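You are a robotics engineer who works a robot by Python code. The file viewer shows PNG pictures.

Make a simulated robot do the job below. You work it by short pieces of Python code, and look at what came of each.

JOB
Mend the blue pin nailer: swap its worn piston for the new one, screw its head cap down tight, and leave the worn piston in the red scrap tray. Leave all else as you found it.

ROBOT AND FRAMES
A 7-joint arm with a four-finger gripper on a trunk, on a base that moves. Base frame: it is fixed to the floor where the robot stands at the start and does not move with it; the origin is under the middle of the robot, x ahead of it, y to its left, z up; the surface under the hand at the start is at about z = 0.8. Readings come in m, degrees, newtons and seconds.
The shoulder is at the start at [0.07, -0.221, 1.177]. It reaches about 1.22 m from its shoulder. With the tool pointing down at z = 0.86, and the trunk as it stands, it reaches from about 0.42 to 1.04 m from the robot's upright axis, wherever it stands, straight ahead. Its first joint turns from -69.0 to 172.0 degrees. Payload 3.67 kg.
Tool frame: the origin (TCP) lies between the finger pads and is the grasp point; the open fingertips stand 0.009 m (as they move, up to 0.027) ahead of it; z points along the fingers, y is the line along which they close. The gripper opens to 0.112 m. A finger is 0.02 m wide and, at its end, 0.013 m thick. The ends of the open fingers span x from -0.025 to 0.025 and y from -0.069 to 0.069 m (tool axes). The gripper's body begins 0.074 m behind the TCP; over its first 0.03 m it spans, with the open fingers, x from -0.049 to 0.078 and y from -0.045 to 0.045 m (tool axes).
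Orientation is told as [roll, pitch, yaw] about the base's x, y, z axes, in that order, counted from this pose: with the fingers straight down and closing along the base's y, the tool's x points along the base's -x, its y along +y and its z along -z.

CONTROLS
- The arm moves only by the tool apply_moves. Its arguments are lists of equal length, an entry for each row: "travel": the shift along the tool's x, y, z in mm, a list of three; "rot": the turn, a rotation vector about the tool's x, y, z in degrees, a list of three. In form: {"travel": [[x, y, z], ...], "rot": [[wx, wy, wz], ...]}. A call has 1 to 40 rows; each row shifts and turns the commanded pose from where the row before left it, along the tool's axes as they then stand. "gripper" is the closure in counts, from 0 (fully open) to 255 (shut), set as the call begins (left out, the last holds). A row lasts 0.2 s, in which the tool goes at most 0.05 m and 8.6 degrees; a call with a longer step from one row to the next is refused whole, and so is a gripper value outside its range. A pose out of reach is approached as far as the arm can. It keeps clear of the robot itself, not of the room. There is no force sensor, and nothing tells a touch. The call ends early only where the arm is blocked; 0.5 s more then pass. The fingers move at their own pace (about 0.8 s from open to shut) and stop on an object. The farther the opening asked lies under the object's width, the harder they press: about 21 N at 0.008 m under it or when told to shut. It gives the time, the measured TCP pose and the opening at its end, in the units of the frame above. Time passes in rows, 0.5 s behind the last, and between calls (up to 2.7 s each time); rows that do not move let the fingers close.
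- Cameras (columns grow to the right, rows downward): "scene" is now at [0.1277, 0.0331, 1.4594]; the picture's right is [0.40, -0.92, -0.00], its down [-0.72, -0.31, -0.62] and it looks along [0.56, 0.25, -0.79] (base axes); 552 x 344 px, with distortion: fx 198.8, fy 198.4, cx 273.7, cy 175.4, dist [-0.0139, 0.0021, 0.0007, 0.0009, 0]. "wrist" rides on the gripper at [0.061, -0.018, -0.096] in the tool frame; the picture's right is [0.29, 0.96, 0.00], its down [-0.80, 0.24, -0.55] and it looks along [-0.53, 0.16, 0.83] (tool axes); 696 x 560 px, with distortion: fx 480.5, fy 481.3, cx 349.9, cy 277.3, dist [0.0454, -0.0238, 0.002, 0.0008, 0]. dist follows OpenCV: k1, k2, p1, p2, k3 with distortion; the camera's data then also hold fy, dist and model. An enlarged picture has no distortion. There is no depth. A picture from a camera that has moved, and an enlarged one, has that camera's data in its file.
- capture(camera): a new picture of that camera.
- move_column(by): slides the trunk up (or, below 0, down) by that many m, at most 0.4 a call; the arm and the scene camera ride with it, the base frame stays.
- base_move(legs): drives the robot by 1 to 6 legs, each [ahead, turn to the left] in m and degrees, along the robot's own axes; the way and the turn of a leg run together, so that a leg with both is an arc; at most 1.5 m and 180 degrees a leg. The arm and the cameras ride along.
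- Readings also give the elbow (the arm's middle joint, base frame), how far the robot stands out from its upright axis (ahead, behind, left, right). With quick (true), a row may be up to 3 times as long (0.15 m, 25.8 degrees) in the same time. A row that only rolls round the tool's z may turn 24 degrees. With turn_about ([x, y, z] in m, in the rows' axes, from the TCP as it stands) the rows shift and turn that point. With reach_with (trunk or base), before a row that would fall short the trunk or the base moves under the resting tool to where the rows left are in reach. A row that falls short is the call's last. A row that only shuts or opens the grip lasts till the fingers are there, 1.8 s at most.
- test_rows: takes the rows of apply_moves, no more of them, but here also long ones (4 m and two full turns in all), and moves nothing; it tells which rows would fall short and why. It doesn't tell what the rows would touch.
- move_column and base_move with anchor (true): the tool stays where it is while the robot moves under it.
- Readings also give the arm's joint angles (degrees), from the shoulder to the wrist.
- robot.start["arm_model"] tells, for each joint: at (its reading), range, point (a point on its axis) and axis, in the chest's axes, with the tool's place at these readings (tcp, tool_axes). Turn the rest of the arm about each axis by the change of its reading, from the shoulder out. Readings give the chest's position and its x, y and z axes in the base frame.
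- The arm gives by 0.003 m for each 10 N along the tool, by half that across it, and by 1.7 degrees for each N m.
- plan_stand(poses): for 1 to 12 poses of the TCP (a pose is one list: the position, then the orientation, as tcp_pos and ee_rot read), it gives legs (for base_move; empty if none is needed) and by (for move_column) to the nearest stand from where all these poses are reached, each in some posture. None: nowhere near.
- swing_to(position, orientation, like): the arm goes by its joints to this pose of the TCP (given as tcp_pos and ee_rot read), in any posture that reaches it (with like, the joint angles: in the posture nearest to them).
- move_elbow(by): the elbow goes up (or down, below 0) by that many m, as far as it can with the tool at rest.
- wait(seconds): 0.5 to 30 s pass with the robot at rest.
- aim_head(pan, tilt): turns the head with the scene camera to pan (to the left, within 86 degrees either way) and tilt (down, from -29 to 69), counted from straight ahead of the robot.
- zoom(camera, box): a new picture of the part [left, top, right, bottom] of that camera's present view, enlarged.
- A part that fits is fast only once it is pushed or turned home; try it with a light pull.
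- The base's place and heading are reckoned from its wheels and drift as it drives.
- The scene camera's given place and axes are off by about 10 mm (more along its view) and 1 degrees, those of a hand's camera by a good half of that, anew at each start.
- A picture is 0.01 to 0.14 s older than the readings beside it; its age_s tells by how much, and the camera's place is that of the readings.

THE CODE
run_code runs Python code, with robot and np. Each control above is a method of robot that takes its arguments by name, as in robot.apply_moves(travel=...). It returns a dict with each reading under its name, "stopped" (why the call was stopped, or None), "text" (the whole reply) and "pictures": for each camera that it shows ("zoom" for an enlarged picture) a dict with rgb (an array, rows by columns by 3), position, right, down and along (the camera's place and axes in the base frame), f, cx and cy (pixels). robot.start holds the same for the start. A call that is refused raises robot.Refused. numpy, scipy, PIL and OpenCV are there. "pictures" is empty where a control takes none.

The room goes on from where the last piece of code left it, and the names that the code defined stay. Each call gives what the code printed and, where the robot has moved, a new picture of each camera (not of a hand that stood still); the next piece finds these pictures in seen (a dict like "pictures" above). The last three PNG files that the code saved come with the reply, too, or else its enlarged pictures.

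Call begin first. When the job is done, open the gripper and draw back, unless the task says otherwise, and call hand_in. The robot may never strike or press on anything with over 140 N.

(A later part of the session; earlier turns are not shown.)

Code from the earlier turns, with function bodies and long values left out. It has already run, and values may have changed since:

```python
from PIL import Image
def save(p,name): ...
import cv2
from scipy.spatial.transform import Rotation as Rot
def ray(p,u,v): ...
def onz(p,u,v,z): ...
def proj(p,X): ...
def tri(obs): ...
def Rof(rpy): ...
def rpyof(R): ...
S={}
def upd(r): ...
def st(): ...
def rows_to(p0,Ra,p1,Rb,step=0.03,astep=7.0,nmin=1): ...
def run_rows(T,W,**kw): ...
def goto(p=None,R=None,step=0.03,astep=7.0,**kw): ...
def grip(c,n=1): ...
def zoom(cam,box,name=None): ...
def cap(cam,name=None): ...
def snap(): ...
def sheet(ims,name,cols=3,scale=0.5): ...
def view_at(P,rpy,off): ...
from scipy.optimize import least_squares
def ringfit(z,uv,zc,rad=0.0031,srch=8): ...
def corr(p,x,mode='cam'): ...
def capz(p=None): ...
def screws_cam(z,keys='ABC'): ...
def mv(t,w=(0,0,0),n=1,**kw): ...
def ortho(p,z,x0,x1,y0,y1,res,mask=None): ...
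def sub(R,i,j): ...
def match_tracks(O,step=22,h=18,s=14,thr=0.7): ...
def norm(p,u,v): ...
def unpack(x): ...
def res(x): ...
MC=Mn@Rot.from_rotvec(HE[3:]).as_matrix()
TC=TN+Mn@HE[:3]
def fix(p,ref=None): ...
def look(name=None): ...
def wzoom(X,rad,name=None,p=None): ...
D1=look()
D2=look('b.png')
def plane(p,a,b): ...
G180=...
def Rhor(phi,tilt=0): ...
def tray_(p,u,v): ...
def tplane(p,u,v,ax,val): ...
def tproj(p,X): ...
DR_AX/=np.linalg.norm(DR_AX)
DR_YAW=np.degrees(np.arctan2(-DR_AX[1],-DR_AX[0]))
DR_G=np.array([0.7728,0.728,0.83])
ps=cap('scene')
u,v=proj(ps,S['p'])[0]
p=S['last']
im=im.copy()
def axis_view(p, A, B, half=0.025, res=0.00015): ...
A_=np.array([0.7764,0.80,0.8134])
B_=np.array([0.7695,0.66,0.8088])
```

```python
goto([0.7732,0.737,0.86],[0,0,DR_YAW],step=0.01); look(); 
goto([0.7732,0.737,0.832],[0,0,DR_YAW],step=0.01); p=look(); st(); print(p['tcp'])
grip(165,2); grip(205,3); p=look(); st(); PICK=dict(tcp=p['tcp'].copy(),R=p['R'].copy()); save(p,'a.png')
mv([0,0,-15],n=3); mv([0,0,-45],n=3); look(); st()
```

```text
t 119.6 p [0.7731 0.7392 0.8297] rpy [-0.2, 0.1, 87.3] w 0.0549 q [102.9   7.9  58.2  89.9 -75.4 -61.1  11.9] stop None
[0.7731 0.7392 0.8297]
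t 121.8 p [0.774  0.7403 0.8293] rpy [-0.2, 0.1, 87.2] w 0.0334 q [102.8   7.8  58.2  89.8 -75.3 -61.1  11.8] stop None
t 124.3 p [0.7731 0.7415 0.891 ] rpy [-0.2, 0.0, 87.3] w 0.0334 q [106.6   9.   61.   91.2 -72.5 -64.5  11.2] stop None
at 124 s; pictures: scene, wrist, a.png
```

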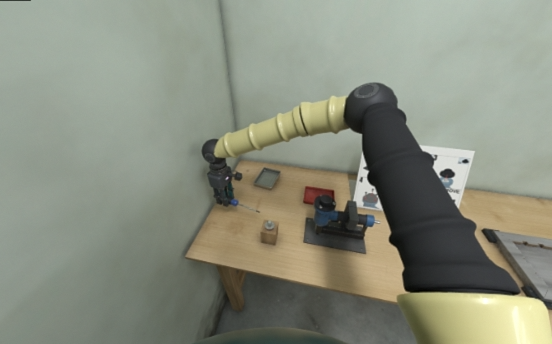

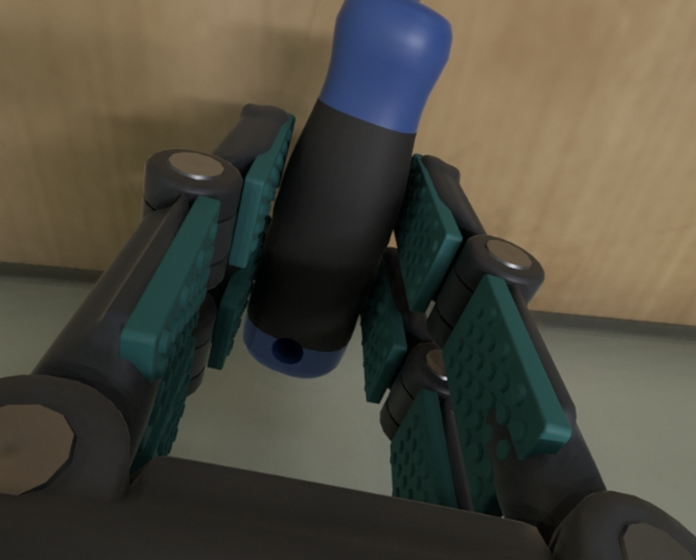

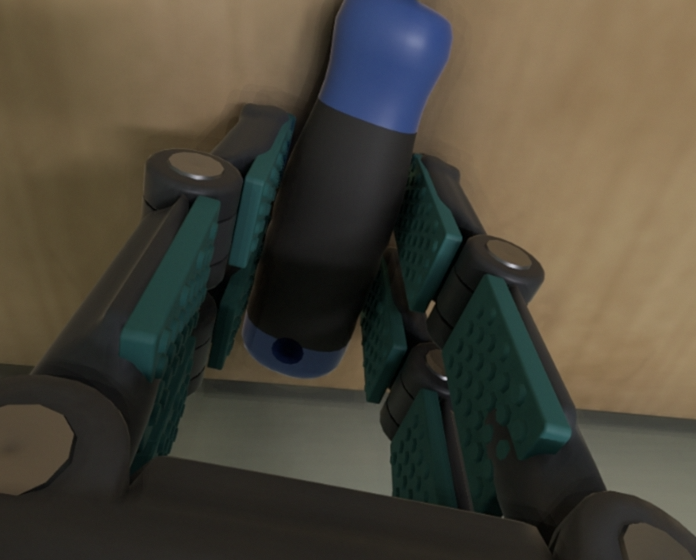

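```python
goto([0.765,0.68,1.0]); goto([0.72,0.55,1.11]); goto([0.68,0.15,1.11],[0,0,140]); goto([0.66,-0.05,1.0],[0,0,188.4]); p=look(); st()
goto([0.66,-0.05,0.90],[0,0,188.4]); p=look(); st()
robot.aim_head(pan=-45,tilt=50)
im,_,_,_=ortho(p,0.801,0.55,0.85,-0.25,0.15,0.0005); Image.fromarray(im).save('a.png')
```

```text
t 132.2 p [0.6779 0.1222 1.0978] rpy [0.1, -0.3, 145.8] w 0.0334 q [ 139.6   91.5   65.3  143.8  -69.9 -105.4  -66. ] stop None
t 133.3 p [0.6779 0.1166 1.0919] rpy [0.7, -0.5, 147.3] w 0.0334 q [ 139.3   92.7   64.9  143.7  -70.5 -106.   -68.4] stop None
at 135 s; pictures: scene, wrist, a.png
```

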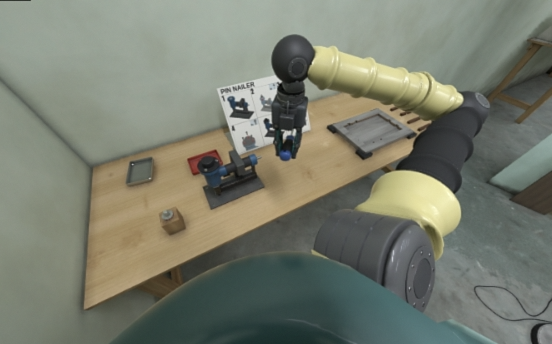

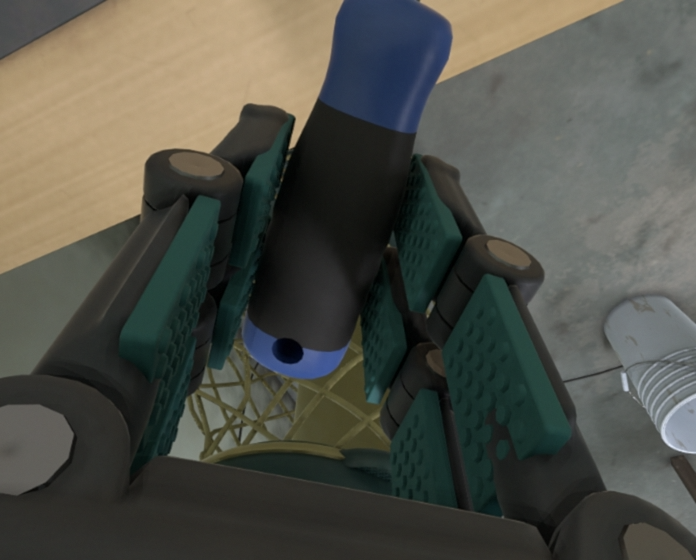

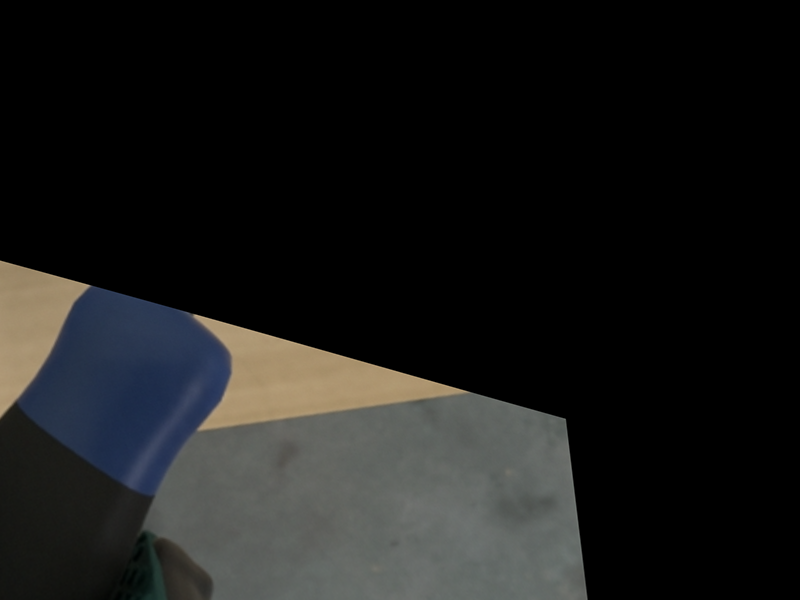

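```python
print(S['r']['text'][:400])
def run_rows(T,W,**kw):
    for i in range(0,len(T),40):
        r=upd(robot.apply_moves(travel=T[i:i+40],rot=W[i:i+40],**kw))
        first=r['text'].split('\nt: ')[0] if not r['text'].startswith('t: ') else ''
        if r['stopped']: raise RuntimeError('STOPPED '+str(r['stopped'])+r['text'])
        if first: print('NOTE',first)
    return r
def goto(p=None,R=None,step=0.03,astep=7.0,tol=0.012,**kw):
    p=S['p'] if p is None else np.array(p,float)
    if R is None: R=S['R']
    elif np.ndim(R)==1: R=Rof(R)
    T,W=rows_to(S['p'],S['R'],p,R,step,astep)
    r=run_rows(T,W,**kw)
    ang=np.degrees(Rot.from_matrix(S['R'].T@R).magnitude())
    if np.linalg.norm(S['p']-p)>tol or ang>3: raise RuntimeError(f'short {S["p"]} {p} {ang} '+r['text'])
    return r
goto([0.74,0.09,1.09],[0,0,147]); goto([0.73,-0.1,1.0],[0,0,188.4]); goto([0.668,-0.1,0.89],[0,0,188.4]); p=look(); st()
im,_,_,_=ortho(p,0.801,0.55,0.85,-0.3,0.1,0.0005); Image.fromarray(im).save('a.png')
```

```text
t: 133.3
tcp_pos: [0.678, 0.1172, 1.0931]
ee_rot: [0.7, -0.5, 147.3]
gripper_width: 0.0334
joint angles: [139.3, 92.7, 64.9, 143.7, -70.5, -106.0, -68.4]
elbow: [0.5586, -0.326, 1.1745]
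trunk travel left (down, up): [-0.626, 0.214]
robot x, y, heading: [0.1715, 0.3122, 24.7]
stands out: [0.456, 0.28, 0.3, 0.826]
chest position: [0.1692, 0.3127, 1.1755]
chest axes: [[0.9097, 0.4153, -0.0001], [-0.4
t 140.4 p [ 0.6675 -0.1003  0.8911] rpy [-0.3, 0.0, -171.3] w 0.0334 q [ 103.   125.3   73.4  138.6  -99.1  -91.7 -149.9] stop None
at 140 s; pictures: scene, wrist, a.png
```

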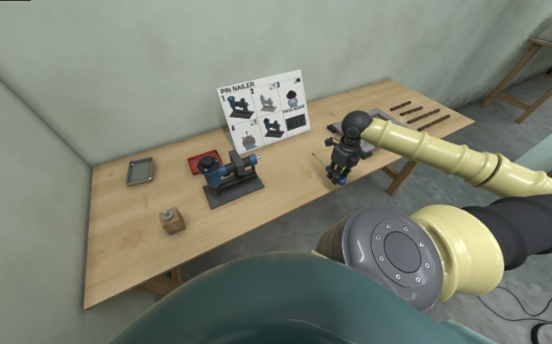

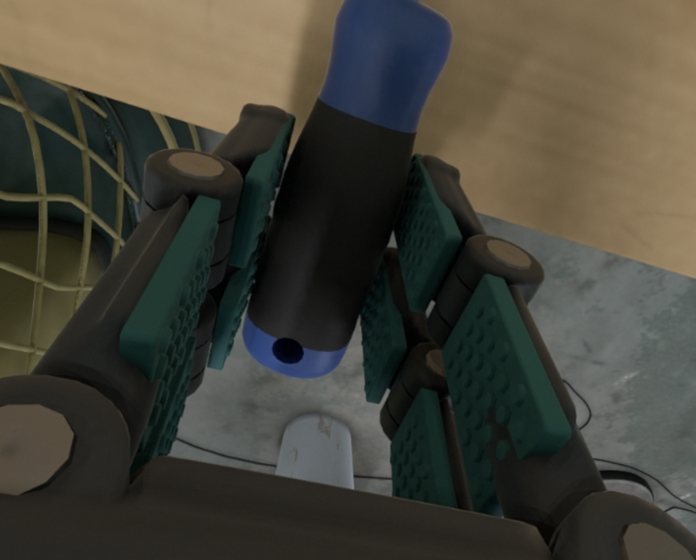

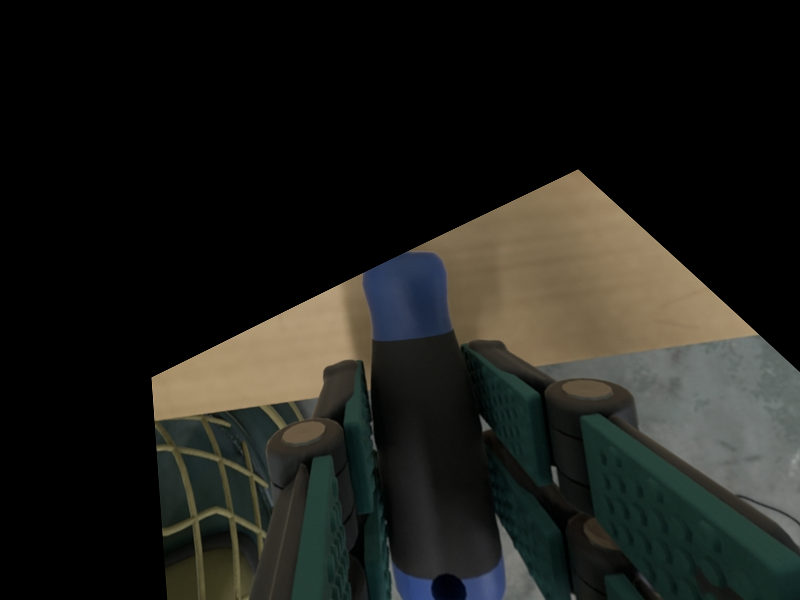

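```python
print(S['r']['elbow'])
goto([0.6645,-0.1,0.845],[0,0,188.2],step=0.012); look(); st()
goto([0.6645,-0.1,0.8295],[0,0,188.2],step=0.005); p=look(); st(); im0=p['rgb']
grip(163,2); p=look(); st()
ps=cap('scene'); u,v=proj(ps,[0.72,-0.09,0.81])[0]; z=zoom('scene',[u-45,v-30,u+45,v+26])
sheet([im0,z['rgb']],'a.png',cols=2,scale=1)
```

```text
[0.2702, -0.374, 1.1034]
t 142.0 p [ 0.6641 -0.0999  0.8454] rpy [-0.2, 0.1, -171.8] w 0.0334 q [ 101.8  125.2   67.8  137.9 -103.9  -86.5 -149.2] stop None
t 143.6 p [ 0.6649 -0.102   0.83  ] rpy [-0.2, 0.1, -171.8] w 0.0334 q [ 101.3  124.9   65.8  137.2 -105.4  -84.6 -149.3] stop None
t 144.8 p [ 0.6647 -0.1018  0.829 ] rpy [0.3, 0.0, -172.0] w 0.0403 q [ 101.1  124.7   65.7  137.3 -105.7  -84.8 -148.9] stop None
at 145 s; pictures: scene, wrist, a.png
```

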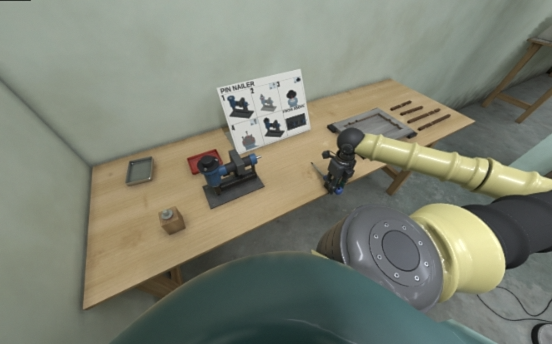

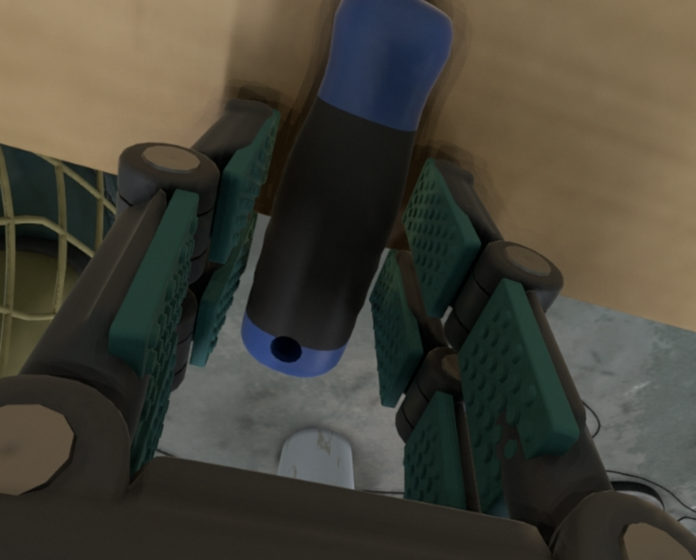

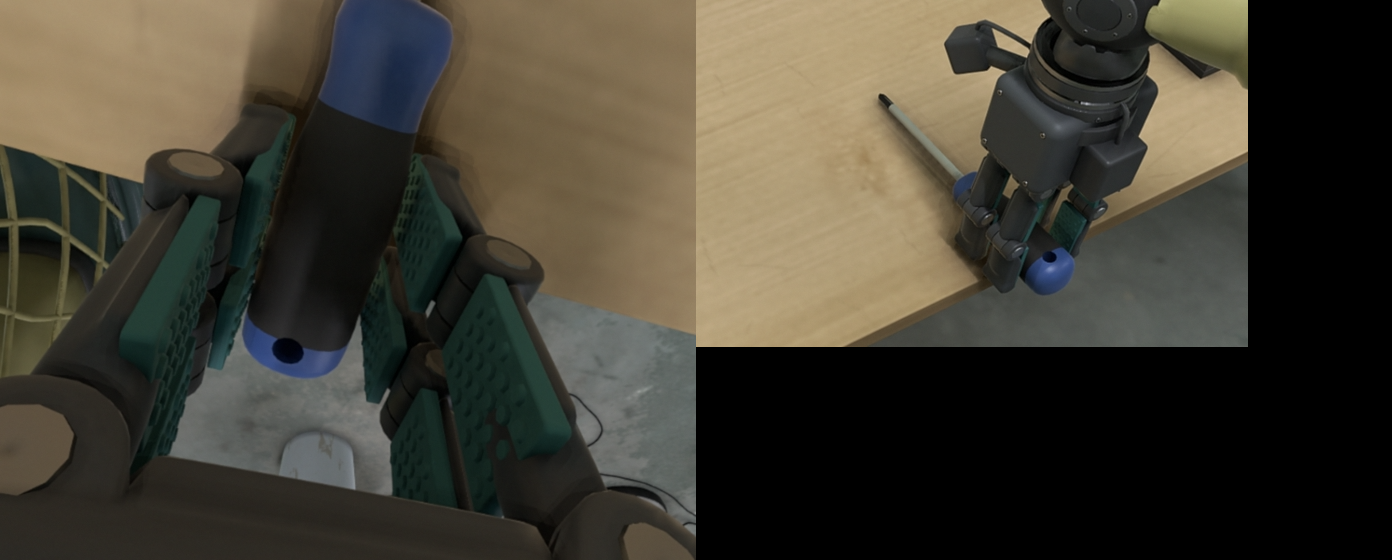

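```python
grip(130); mv([0,0,-20],n=2); goto([0.69,-0.097,0.95],[0,0,188.2]); E1=look('a.png'); st()
r=upd(robot.move_column(by=0.18,anchor=True)); print(r['text'])
RH=Rhor(8.2,0)
def test_path(wps):
    p0,Ra=S['p'],S['R']; T=[];W=[]
    for p1,Rb in wps:
        if np.ndim(Rb)==1: Rb=Rof(Rb)
        t,w=rows_to(p0,Ra,np.array(p1),Rb,step=0.2,astep=30); T+=t;W+=w; p0,Ra=np.array(p1),Rb
    return robot.test_rows(travel=T,rot=W)['text']
print(test_path([([0.62,-0.107,0.92],Rhor(8.2,45)),([0.56,-0.117,0.83],RH),([0.635,-0.106,0.817],RH),([0.635,-0.106,0.95],RH),([0.72,-0.1,1.15],Rhor(8.2,90))]))
```

```text
t 148.0 p [ 0.6895 -0.0962  0.9506] rpy [0.2, 0.1, -171.9] w 0.055 q [ 105.   121.7   80.7  137.2  -93.   -98.2 -147.7] stop None
t: 151.2
tcp_pos: [0.6894, -0.0948, 0.9503]
ee_rot: [0.2, 0.1, -171.9]
gripper_width: 0.055
joint angles: [101.5, 119.6, 57.5, 132.6, -110.0, -77.7, -146.8]
elbow: [0.3167, -0.3745, 1.288]
trunk travel left (down, up): [-0.801, 0.039]
robot x, y, heading: [0.1715, 0.3122, 24.7]
stands out: [0.394, 0.28, 0.3, 0.774]
chest position: [0.1698, 0.312, 1.3534]
chest axes: [[0.9097, 0.4153, 0.0], [-0.4153, 0.9097, 0.0005], [0.0003, -0.0005, 1.0]]
head pan, tilt: [-44.9, 50.0]
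would fall short: row 3, 4, 5, 6, 7, 8, 9 (row 3: joint 2, 5 at its end (1 is at the shoulder); short by 0.052 m and 21.0 degrees; another posture of the arm reaches the last pose; with reach_with the robot looks for a place from which the rows are in reach)
at 151 s; pictures: scene, wrist, a.png
```

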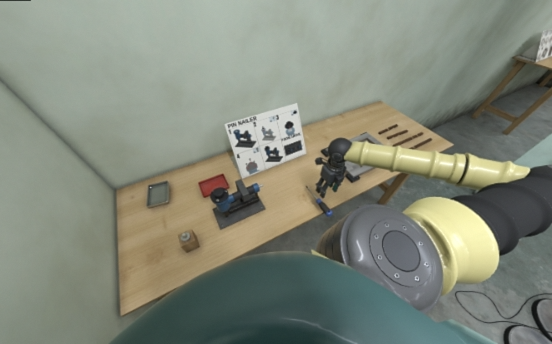

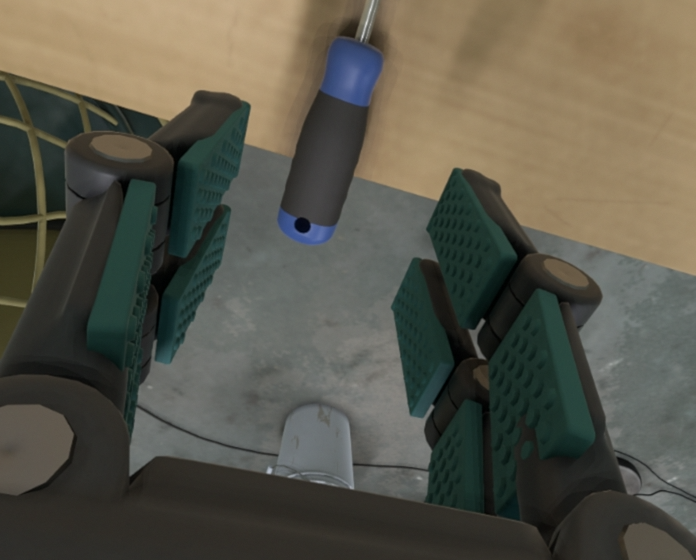

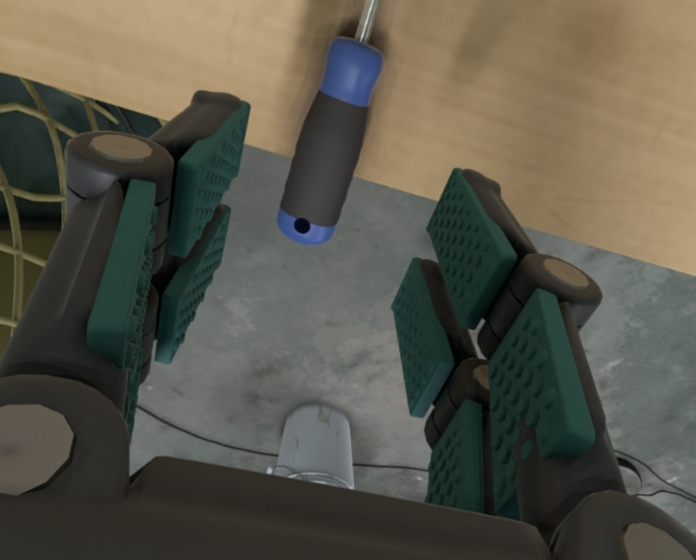

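```python
AM=robot.start['arm_model']; Q0=np.array(AM['at']); QR=np.array(AM['range']); AP=np.array(AM['point']); AA=np.array(AM['axis']); AA/=np.linalg.norm(AA,axis=1)[:,None]
def fk(q,r=None,pts=False):
    r=r or S['r']; Rw=np.array(r['chest axes']).T; tw_=np.array(r['chest position']); R=Rw.copy(); t=tw_.copy(); P=[]
    for i in range(7):
        P.append(R@AP[i]+t)
        Ri=Rot.from_rotvec(AA[i]*np.radians(q[i]-Q0[i])).as_matrix(); t=t+R@(AP[i]-Ri@AP[i]); R=R@Ri
    out=(R@np.array(AM['tcp'])+t, R@np.array(AM['tool_axes']).T)
    return out+(np.array(P),) if pts else out
print(fk(S['q'])[0],S['p'],rpyof(fk(S['q'])[1]))
def ik(p,R,q0,w=0.0005):
    def f(q):
        a,b=fk(q); return np.r_[a-p,0.3*Rot.from_matrix(b.T@R).as_rotvec(),w*np.radians(q-q0)]
    s=least_squares(f,np.clip(q0,QR[:,0]+1.1,QR[:,1]-1.1),bounds=(QR[:,0]+1,QR[:,1]-1)); return s.x,np.linalg.norm(s.fun[:6])
rng=np.random.default_rng(0); sols=[]
for k in range(30):
    q,e=ik(np.array([0.6,-0.11,0.817]),RH,rng.uniform(QR[:,0],QR[:,1]))
    if e<1e-3: sols.append(q)
for q in sorted(sols,key=lambda q:q[1]): print(np.round(q),fk(q,pts=True)[2][3])
save({'rgb':np.zeros((8,8,3),np.uint8)},'a.png')
```

```text
[ 0.6914 -0.0959  0.9523] [ 0.6894 -0.0948  0.9503] [   0.2035    0.134  -171.8372]
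[ 15. -22. -66. 114.  85.  96. -92.] [0.3603 0.3362 0.8717]
[  29.  -14.  -50.  114. -106. -112.   85.] [0.4898 0.3211 0.8931]
[ 30. -13. -49. 114.  73. 114. -96.] [0.5022 0.3174 0.8963]
[-56.  75. 146. 114.  93. -93. -32.] [ 0.4341 -0.358   1.2437]
[  37.   77.   40.  114.  107. -114.  -28.] [ 0.5898 -0.2903  1.2244]
[ 37.  77.  40. 114. -73. 114. 152.] [ 0.5898 -0.2904  1.2244]
[  35.   77.   42.  114.  106. -113.  -28.] [ 0.5856 -0.2932  1.2255]
[ 16.  80.  65. 114. -77. 108. 150.] [ 0.5516 -0.3139  1.2328]
[-26.  81. 111. 114. -82. 101. 149.] [ 0.499  -0.3384  1.2402]
[ -23.   81.  108.  114.   99. -102.  -31.] [ 0.5024 -0.3371  1.2398]
[-21.  81. 105. 114. -81. 102. 149.] [ 0.5056 -0.3358  1.2395]
[  6.  81.  76. 114. -78. 107. 150.] [ 0.5385 -0.3208  1.2351]
[  5.  81.  77. 114. -78. 106. 150.] [ 0.5373 -0.3214  1.2353]
[ 161.   99.  -76.  114.   99. -102.  -31.] [ 0.5078 -0.3348  1.2392]
[109. 121.  -7. 114. -98.  74. 149.] [ 0.288  -0.3659  1.2328]
[ 108.  132.    2.  114. -105.   63.  151.] [ 0.1965 -0.3452  1.2124]
[110. 146.  11. 114.  62. -49. -22.] [ 0.0943 -0.2915  1.1736]
[110. 146.  11. 114.  62. -49. -22.] [ 0.0943 -0.2915  1.1736]
at 151 s; pictures: a.png
```

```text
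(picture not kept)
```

```python
import warnings; warnings.filterwarnings('ignore')
goto([0.72,-0.13,1.05],[0,0,188.2]); st()
Rt=Rhor(8.2,20); pt=np.array([0.58,-0.14,0.95])
q,e=ik(pt,Rt,np.array([109,121,-7,114,-98,74,149.])); print(q,e,rpyof(Rt))
r=upd(robot.swing_to(position=pt.tolist(),orientation=rpyof(Rt).tolist(),like=q.tolist())); print(r['text'])
print(test_path([([0.56,-0.117,0.83],RH),([0.635,-0.106,0.817],RH),([0.635,-0.106,0.95],RH),([0.72,-0.1,1.15],Rhor(8.2,90))]))
E2=look()
```

```text
t 152.5 p [ 0.722  -0.1356  1.0519] rpy [-0.3, 0.1, -171.8] w 0.055 q [ 103.2  121.3   71.4  130.   -99.7  -88.6 -153.7] stop None
[ 71.634  131.4464  32.8625 134.4785 -85.975   47.1708 146.3284] 1.8434005275357565e-06 [   0.    70.  -171.8]
t: 160.8
tcp_pos: [0.5801, -0.1397, 0.9494]
ee_rot: [-0.5, 69.9, -172.1]
gripper_width: 0.055
joint angles: [70.6, 130.6, 32.9, 134.3, -86.4, 48.3, 147.1]
elbow: [0.2078, -0.3612, 1.4347]
trunk travel left (down, up): [-0.801, 0.039]
robot x, y, heading: [0.1715, 0.3122, 24.7]
stands out: [0.28, 0.339, 0.3, 0.723]
chest position: [0.1682, 0.3117, 1.3571]
chest axes: [[0.9097, 0.4153, 0.0002], [-0.4153, 0.9097, 0.0007], [0.0002, -0.0007, 1.0]]
head pan, tilt: [-44.9, 50.0]
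would fall short: row 5, 6 (row 5: joint 4 at its end (1 is at the shoulder); short by 0.071 m and 29.0 degrees; another posture of the arm reaches the last pose; with reach_with the robot looks for a place from which the rows are in reach)
at 161 s; pictures: scene, wrist
```

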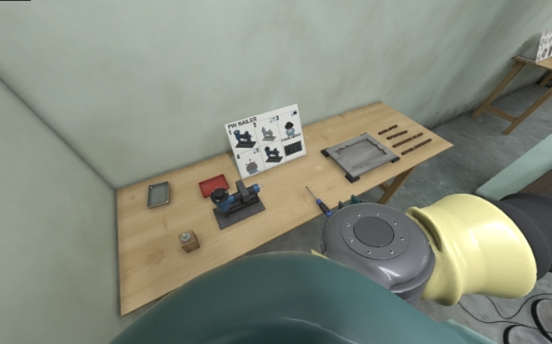

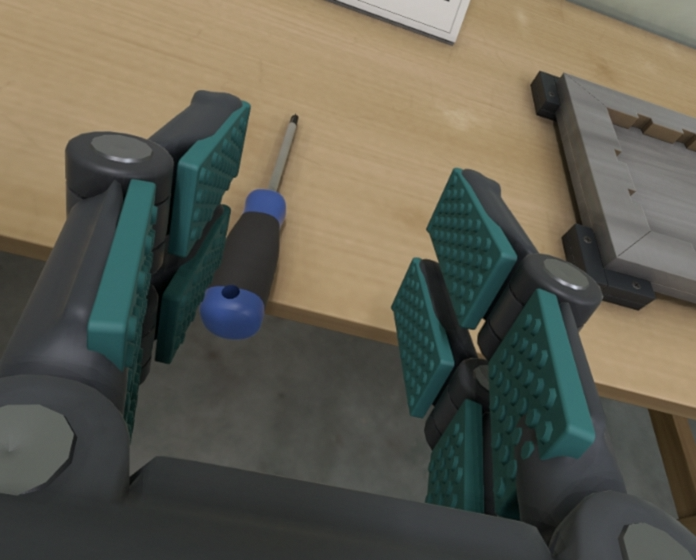

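```python
grip(60)
goto([0.66,-0.20,0.93],Rhor(50,20)); E3=look(); zE3=wzoom([0.72,-0.094,0.81],0.10); st()
goto([0.57,-0.115,0.87],Rhor(8.2,3.5)); E4=look(); st()
sheet([E3['rgb'],E4['rgb']],'a.png',cols=2,scale=1)
```

```text
t 166.8 p [ 0.6609 -0.2     0.9313] rpy [0.0, 69.9, -130.2] w 0.0853 q [ -46.1  113.6  117.1  111.  -102.9   88.8  171. ] stop None
t 169.7 p [ 0.5687 -0.1178  0.8699] rpy [1.4, 86.5, -170.2] w 0.0853 q [-37.1  86.5 116.2 121.5 -81.9 104.2 148.3] stop None
at 170 s; pictures: scene, wrist, a.png
```

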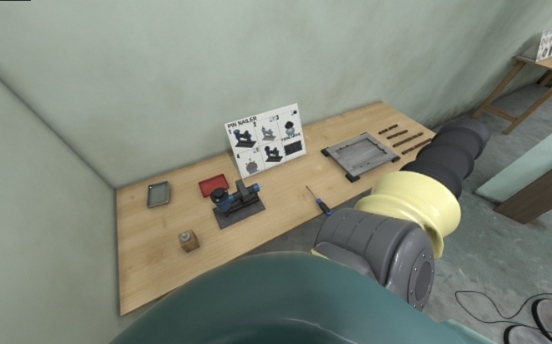

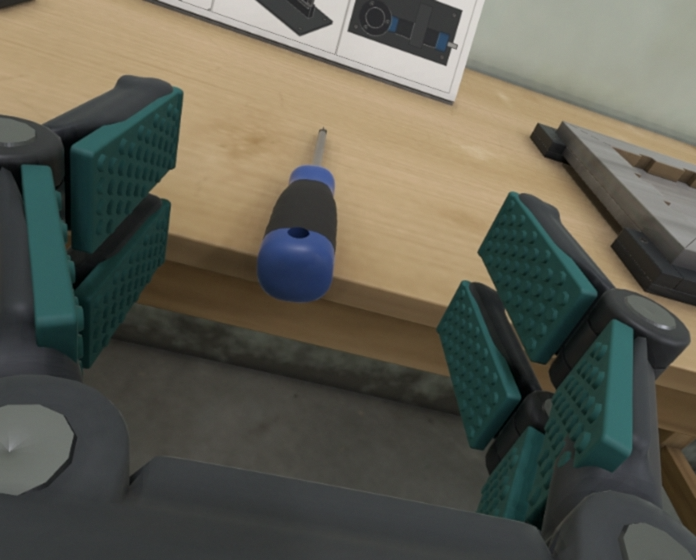

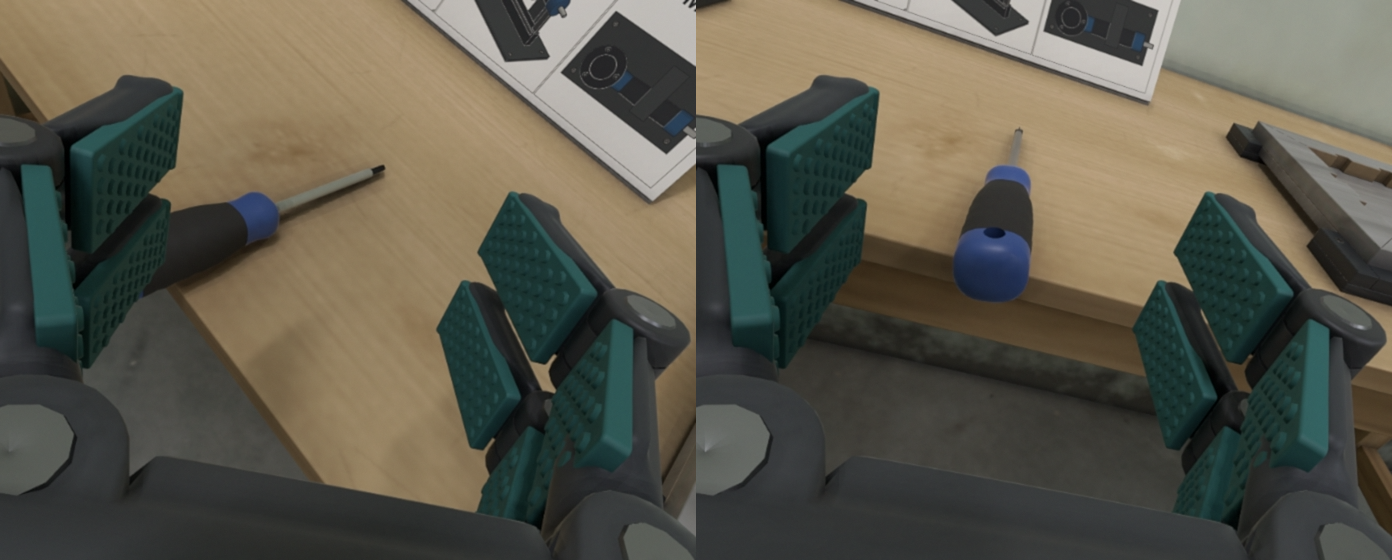

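```python
tip,e=tri([(E2,294.5,115),(E3,385,168),(E4,323,128)]); print(tip,e)
hole,e=tri([(E1,302,225),(E2,231,292),(E4,298,233)]); print(hole,e)
bc,e=tri([(E1,306,220),(E2,232,310),(E4,296,265)]); print(bc,e)
col,e=tri([(E1,361,43),(E3,272,212)]); print(col,e)
ax=(tip-bc); print(np.linalg.norm(ax)); ax/=np.linalg.norm(ax); phi=np.degrees(np.arctan2(ax[1],ax[0])); tilt=np.degrees(np.arcsin(-ax[2])); print(phi,tilt)
print(onz(E1,250,146,0.801),onz(E1,420,194,0.801),onz(E1,307,244,0.819))
print(tri([(E1,355,177),(E4,334,279)]))
RH=Rhor(phi,tilt); butt=tip-ax*0.211; print(butt)
grip(130)
goto(butt-ax*0.04,RH,step=0.012); E5=look(); st()
```

```text
[ 0.8244 -0.0803  0.8053] [0.0011943709379398846, 0.0010627834389646197, 0.0014022152670324789]
[ 0.6349 -0.1022  0.8321] [0.0006322408423374832, 0.0006770772464231266, 0.0004526095292466859]
[ 0.6322 -0.1049  0.8191] [0.0009511926193620676, 0.0004463124900540882, 0.0005135592817664214]
[ 0.7223 -0.0944  0.812 ] [0.0015334920477486965, 0.0015334920477487323]
0.19422706291472458
7.299610937916319 4.086711460165128
[ 0.6506 -0.0629  0.801 ] [ 0.6654 -0.1582  0.801 ] [ 0.6184 -0.1102  0.819 ]
(array([ 0.6583, -0.122 ,  0.7994]), [0.0009792579020972787, 0.000979257902097195])
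[ 0.6156 -0.1071  0.8203]
t 172.1 p [ 0.5762 -0.1116  0.8245] rpy [2.4, 86.1, -170.3] w 0.0552 q [-36.2  81.3 119.  116.9 -81.   99.9 147.9] stop None
at 172 s; pictures: scene, wrist
```

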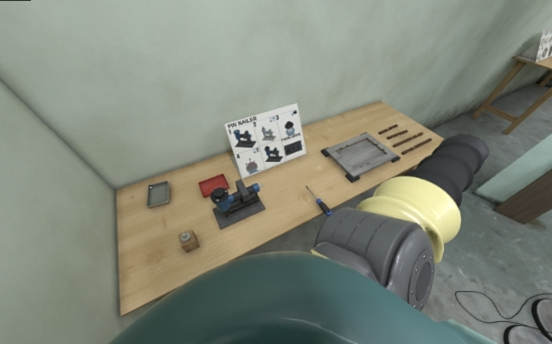

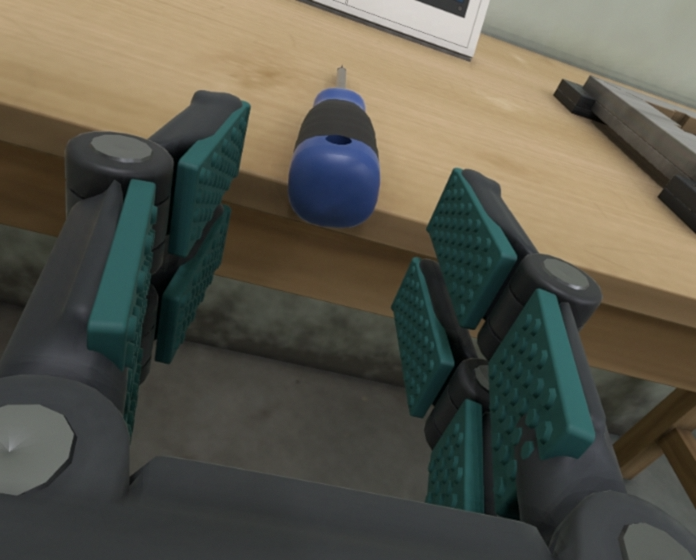

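```python
def mark(p,pts,col=(255,0,0),im=None,sz=10):
    im=p['rgb'].copy() if im is None else im
    for u,v in pts: cv2.drawMarker(im,(int(round(u)),int(round(v))),col,cv2.MARKER_CROSS,sz)
    return im
print(tproj(E5,[[0,0,0.04+0.017],[0,0,0.251]]), proj(E5,[bc,tip]))
goto(butt+ax*0.0,RH,step=0.01); E6=look(); st()
print('bc in tool',E6['R'].T@(bc-E6['tcp']),'tip',E6['R'].T@(tip-E6['tcp']))
im=mark(E6,proj(E6,[bc,tip,hole]),(0,255,0)); im=mark(E6,tproj(E6,[[0,0,0.017],[0,0,0.211],[0.014,0,0.018]]),im=im); Image.fromarray(im).save('a.png')
```

```text
[[333.7143 175.0099]
 [341.376   65.6639]] [[333.8247 179.6525]
 [341.3576  68.8133]]
t 173.8 p [ 0.615  -0.108   0.8188] rpy [2.4, 85.9, -170.3] w 0.0552 q [-35.9  81.8 123.  116.1 -78.7  96.  148.5] stop None
bc in tool [ 0.0016 -0.0009  0.0174] tip [ 0.0015 -0.0009  0.2117]
at 174 s; pictures: scene, wrist, a.png
```

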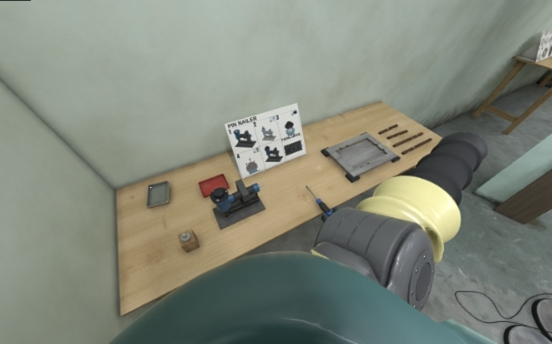

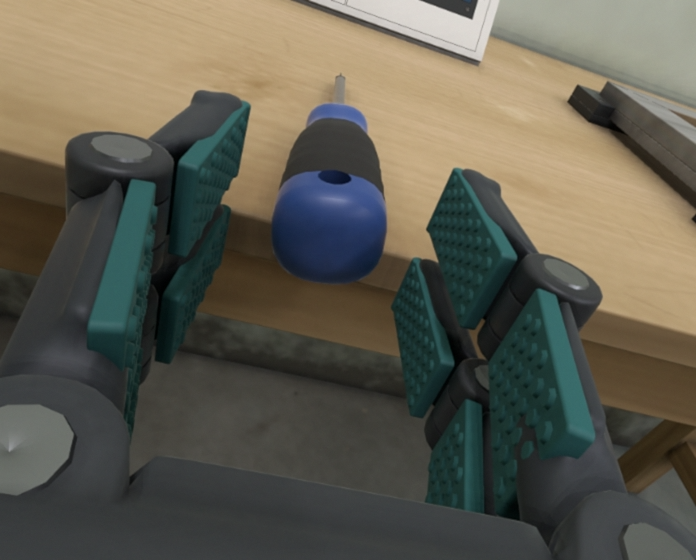

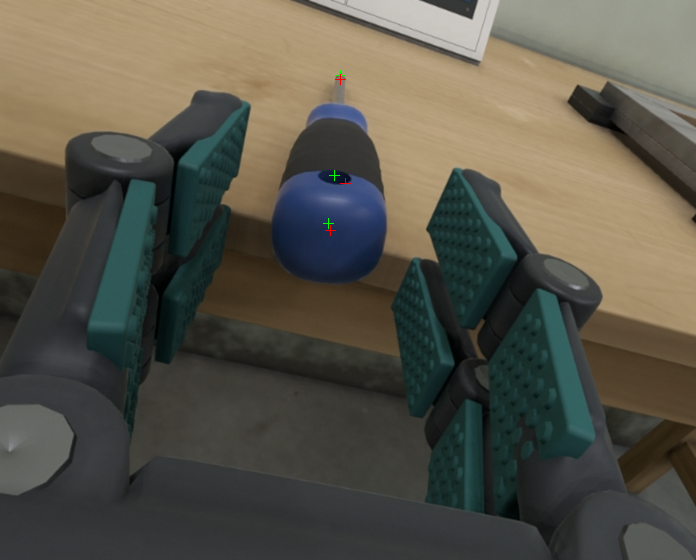

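```python
mv([1.2,-0.5,14],n=4); E7=look(); st()
grip(165,2); grip(215,3); E8=look(); st(); EDGE=dict(tcp=E8['tcp'].copy(),R=E8['R'].copy(),q=S['q'].copy())
mv([12,0,-2],n=4); mv([50,0,0],n=3); E9=look(); st()
z=wzoom(S['p']+S['R']@[0,0,0.19],0.03)
sheet([E8['rgb'],z['rgb']],'a.png',cols=2,scale=1)
```

```text
t 175.4 p [ 0.6302 -0.1059  0.8204] rpy [2.4, 85.9, -170.4] w 0.0552 q [-34.5  82.4 123.1 116.1 -77.7  94.8 148.6] stop None
t 177.7 p [ 0.6304 -0.1072  0.8211] rpy [-5.2, 86.2, -177.9] w 0.0325 q [-34.5  82.4 123.1 116.  -77.8  95.  149.1] stop None
t 180.5 p [ 0.633  -0.1043  0.8826] rpy [-5.3, 86.1, -177.8] w 0.0325 q [-33.9  89.9 119.9 123.4 -75.6  99.3 149.1] stop None
at 181 s; pictures: scene, wrist, a.png
```

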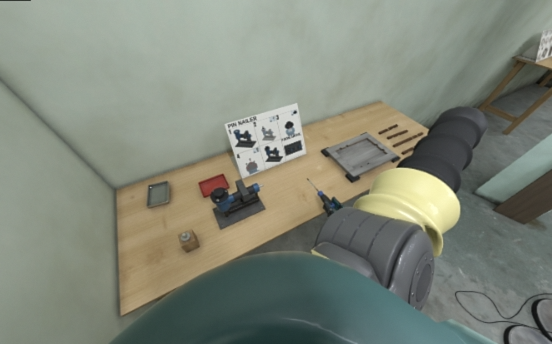

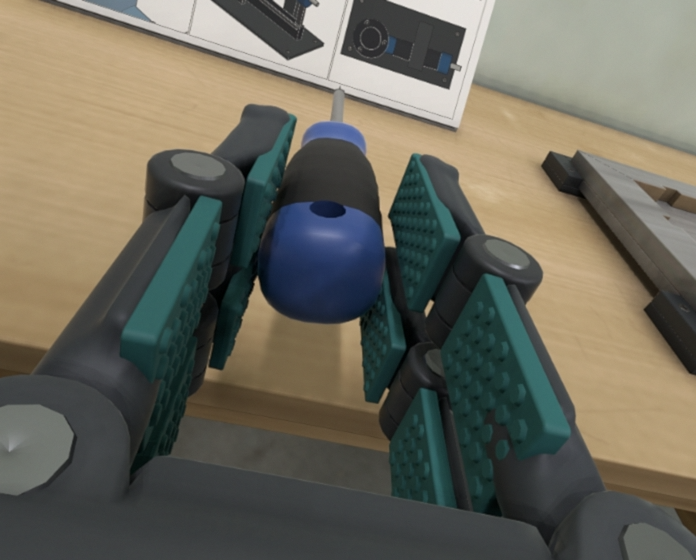

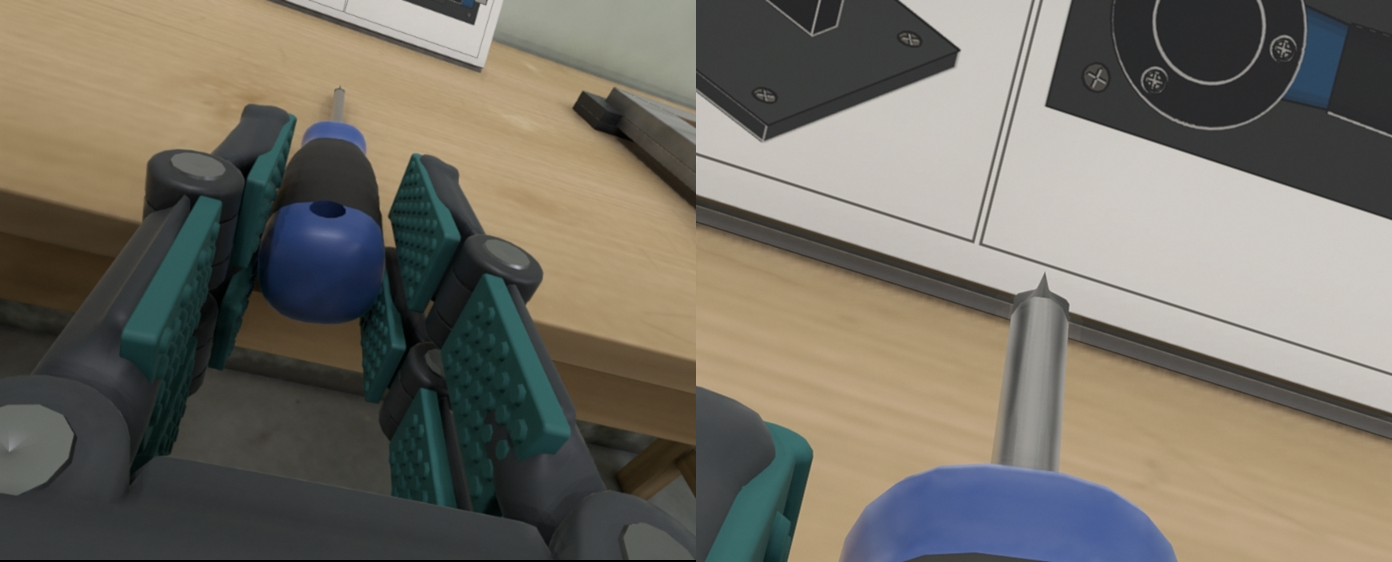

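```python
wps=[([0.72,-0.15,0.99],Rhor(8,30)),([0.76,-0.15,1.06],Rhor(8,60)),([0.78,-0.08,1.07],Rhor(8,90))]
t=test_path(wps); print(t)
if 'short' not in t or 'no row' in t.lower():
    for p_,R_ in wps: goto(p_,R_); st(); print(S['r']['elbow'])
    look()
```

```text
every row is in reach
t 182.7 p [ 0.7187 -0.1477  0.9904] rpy [0.5, 59.8, -172.1] w 0.0325 q [-26.  122.3 113.6 135.2 -56.5  73.2 167.8] stop None
[0.6296, -0.2259, 1.5694]
t 184.8 p [ 0.761  -0.1508  1.0563] rpy [-0.1, 30.1, -171.6] w 0.0325 q [ -6.3 138.1 116.  133.8 -48.6  18.3 173.1] stop None
[0.5311, -0.174, 1.7169]
t 186.4 p [ 0.7818 -0.0803  1.0705] rpy [-0.5, 0.1, -172.2] w 0.0325 q [-19.9 146.9 137.3 127.2 -27.8 -17.7 171.9] stop None
[0.6062, -0.0673, 1.7412]
at 187 s; pictures: scene, wrist
```

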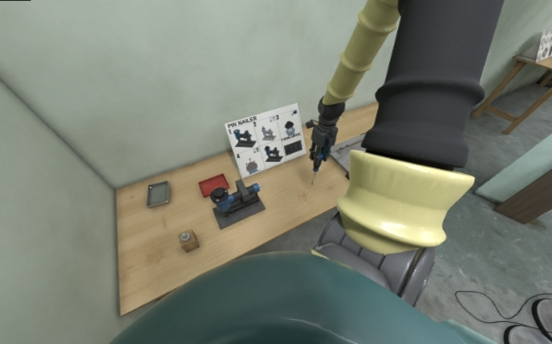

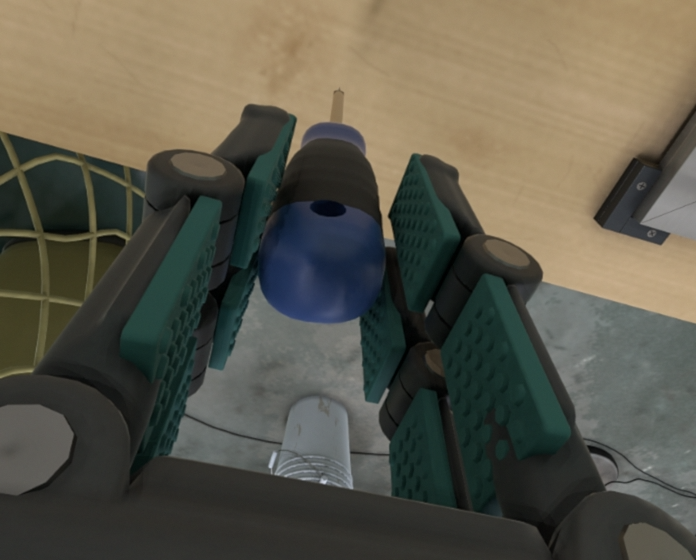

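```python
def sim_swing(qa,qb,L=0.2):
    out=[]
    for s in np.linspace(0,1,11):
        p,R,P=fk(qa+(qb-qa)*s,pts=True); out.append(np.r_[p,p+R[:,2]*L,P[3]])
    return np.array(out)
pt=np.array([0.76,0.15,1.25]); 
for yaw,q0 in [(100,[140,70,55,125,-60,-90,0]),(-60,[140,70,55,125,-60,-90,150]),(188,[140,70,55,125,-60,-90,-100])]:
    q,e=ik(pt,Rof([0,0,yaw]),np.array(q0,float)); print(yaw,np.round(q),e); print(np.round(sim_swing(S['q'],q),2))
save({'rgb':np.zeros((8,8,3),np.uint8)},'a.png')
```

```text
100 [141.  84.  54. 135. -76. -97. -25.] 6.815128235945848e-07
[[ 0.78 -0.08  1.07  0.78 -0.08  0.87  0.61 -0.07  1.74]
 [ 0.75 -0.1   1.1   0.75 -0.07  0.9   0.52 -0.16  1.74]
 [ 0.72 -0.1   1.1   0.72 -0.04  0.91  0.44 -0.24  1.69]
 [ 0.7  -0.07  1.09  0.68  0.02  0.91  0.39 -0.3   1.62]
 [ 0.68 -0.03  1.08  0.66  0.08  0.91  0.37 -0.35  1.53]
 [ 0.68  0.02  1.08  0.64  0.14  0.92  0.38 -0.37  1.45]
 [ 0.69  0.07  1.09  0.63  0.19  0.93  0.41 -0.37  1.38]
 [ 0.7   0.11  1.11  0.63  0.21  0.95  0.46 -0.36  1.34]
 [ 0.72  0.14  1.14  0.66  0.21  0.97  0.52 -0.34  1.33]
 [ 0.74  0.15  1.19  0.7   0.19  1.    0.57 -0.32  1.36]
 [ 0.76  0.15  1.25  0.76  0.15  1.05  0.6  -0.3   1.4 ]]
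-60 [141.  84.  54. 135. -76. -97. 135.] 5.604773733760802e-07
[[ 0.78 -0.08  1.07  0.78 -0.08  0.87  0.61 -0.07  1.74]
 [ 0.75 -0.1   1.1   0.75 -0.07  0.9   0.52 -0.16  1.74]
 [ 0.72 -0.1   1.1   0.72 -0.04  0.91  0.44 -0.24  1.69]
 [ 0.7  -0.07  1.09  0.68  0.02  0.91  0.39 -0.3   1.62]
 [ 0.68 -0.03  1.08  0.66  0.08  0.91  0.37 -0.35  1.53]
 [ 0.68  0.02  1.08  0.64  0.14  0.92  0.38 -0.37  1.45]
 [ 0.69  0.07  1.09  0.63  0.19  0.93  0.41 -0.37  1.38]
 [ 0.7   0.11  1.11  0.63  0.21  0.95  0.46 -0.36  1.34]
 [ 0.72  0.14  1.14  0.66  0.21  0.97  0.52 -0.34  1.33]
 [ 0.74  0.15  1.19  0.7   0.19  1.    0.57 -0.32  1.36]
 [ 0.76  0.15  1.25  0.76  0.15  1.05  0.6  -0.3   1.4 ]]
188 [ 141.   84.   54.  135.  -76.  -97. -113.] 5.375239445659966e-07
[[ 0.78 -0.08  1.07  0.78 -0.08  0.87  0.61 -0.07  1.74]
 [ 0.75 -0.1   1.1   0.75 -0.07  0.9   0.52 -0.16  1.74]
 [ 0.72 -0.1   1.1   0.72 -0.04  0.91  0.44 -0.24  1.69]
 [ 0.7  -0.07  1.09  0.68  0.02  0.91  0.39 -0.3   1.62]
 [ 0.68 -0.03  1.08  0.66  0.08  0.91  0.37 -0.35  1.53]
 [ 0.68  0.02  1.08  0.64  0.14  0.92  0.38 -0.37  1.45]
 [ 0.69  0.07  1.09  0.63  0.19  0.93  0.41 -0.37  1.38]
 [ 0.7   0.11  1.11  0.63  0.21  0.95  0.46 -0.36  1.34]
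 [ 0.72  0.14  1.14  0.66  0.21  0.97  0.52 -0.34  1.33]
 [ 0.74  0.15  1.19  0.7   0.19  1.    0.57 -0.32  1.36]
 [ 0.76  0.15  1.25  0.76  0.15  1.05  0.6  -0.3   1.4 ]]
at 187 s; pictures: a.png
```

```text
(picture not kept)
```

```python
mv([0,0,-50],n=2)
pt=np.array([0.79,0.03,1.15]); q,e=ik(pt,Rof([0,0,100]),np.array([140,80,50,130,-70,-80,-20.]))
r=upd(robot.swing_to(position=pt.tolist(),orientation=[0,0,100],like=q.tolist())); st(); print(r['elbow'])
goto([0.79,0.03,1.02],[0,0,100]); p=look(); st()
robot.aim_head(pan=-35,tilt=45)
def szoom(X,h=20,name=None):
    ps=cap('scene'); u,v=proj(ps,X)[0]; return zoom('scene',[u-h*1.6,v-h,u+h*1.6,v+h],name)
z=szoom([0.79,0.03,0.92],45); z2=szoom([0.79,0.03,0.82],15)
sheet([z['rgb'],z2['rgb']],'a.png',cols=2,scale=1)
```

```text
t 199.3 p [0.7902 0.0307 1.1483] rpy [-0.1, -0.2, 99.9] w 0.0325 q [ 92.6  99.1  92.9 131.4 -86.7 -94.3 -42.8] stop None
[0.4985, -0.352, 1.3311]
t 201.2 p [0.7887 0.0319 1.0218] rpy [0.3, 0.1, 100.4] w 0.0325 q [ 85.5  97.6  81.  130.4 -98.3 -79.7 -42.2] stop None
at 202 s; pictures: scene, wrist, a.png
```

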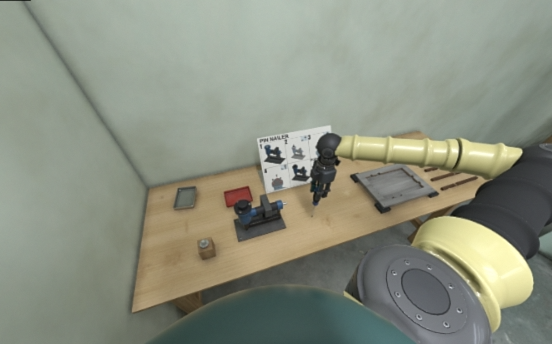

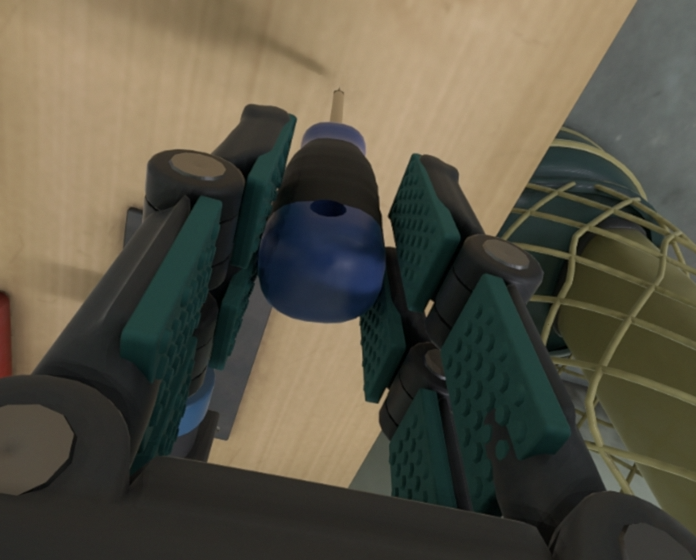

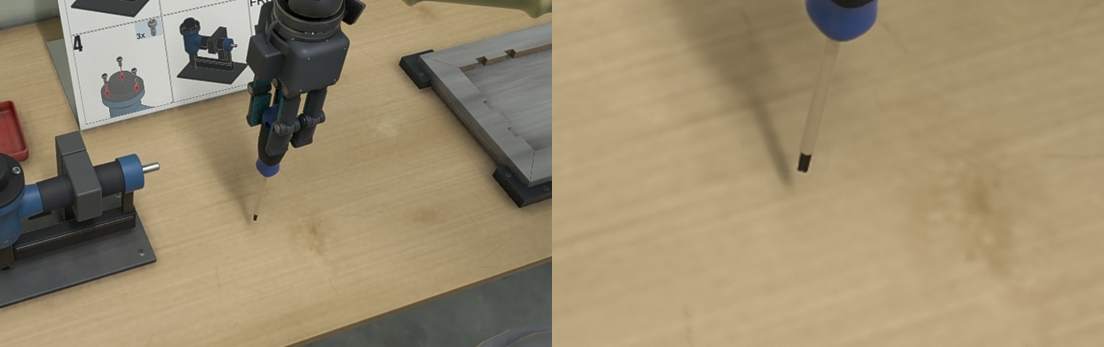

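```python
goto([0.79,0.03,1.0],[0,0,100],step=0.005); p=look(); st(); ims=[wzoom(S['p']+S['R']@[0,0,0.19],0.03)['rgb']]
mv([0,0,4],n=2); p=look(); st(); ims.append(wzoom(S['p']+S['R']@[0,0,0.19],0.03)['rgb'])
grip(183,2); p=look(); st(); ims.append(p['rgb'])
mv([0,0,10],n=5); p=look(); st(); ims.append(p['rgb'])
sheet(ims,'a.png',cols=2,scale=0.7)
```

```text
t 204.2 p [0.7903 0.0274 0.9993] rpy [-0.2, -0.2, 99.6] w 0.0325 q [  84.4   97.7   79.   129.7 -100.3  -76.6  -42.1] stop None
t 205.4 p [0.7912 0.0261 0.9972] rpy [-0.4, -0.2, 99.8] w 0.0325 q [  84.3   97.7   78.7  129.5 -100.6  -76.1  -42.1] stop None
t 206.8 p [0.7907 0.0271 0.9945] rpy [-0.3, -0.1, 99.8] w 0.032 q [  84.2   97.5   78.6  129.5 -100.8  -76.2  -41.9] stop None
t 208.6 p [0.7893 0.0263 0.9876] rpy [-0.5, 0.0, 99.8] w 0.032 q [  83.9   97.4   77.8  129.2 -101.5  -75.2  -41.9] stop None
at 209 s; pictures: scene, wrist, a.png
```

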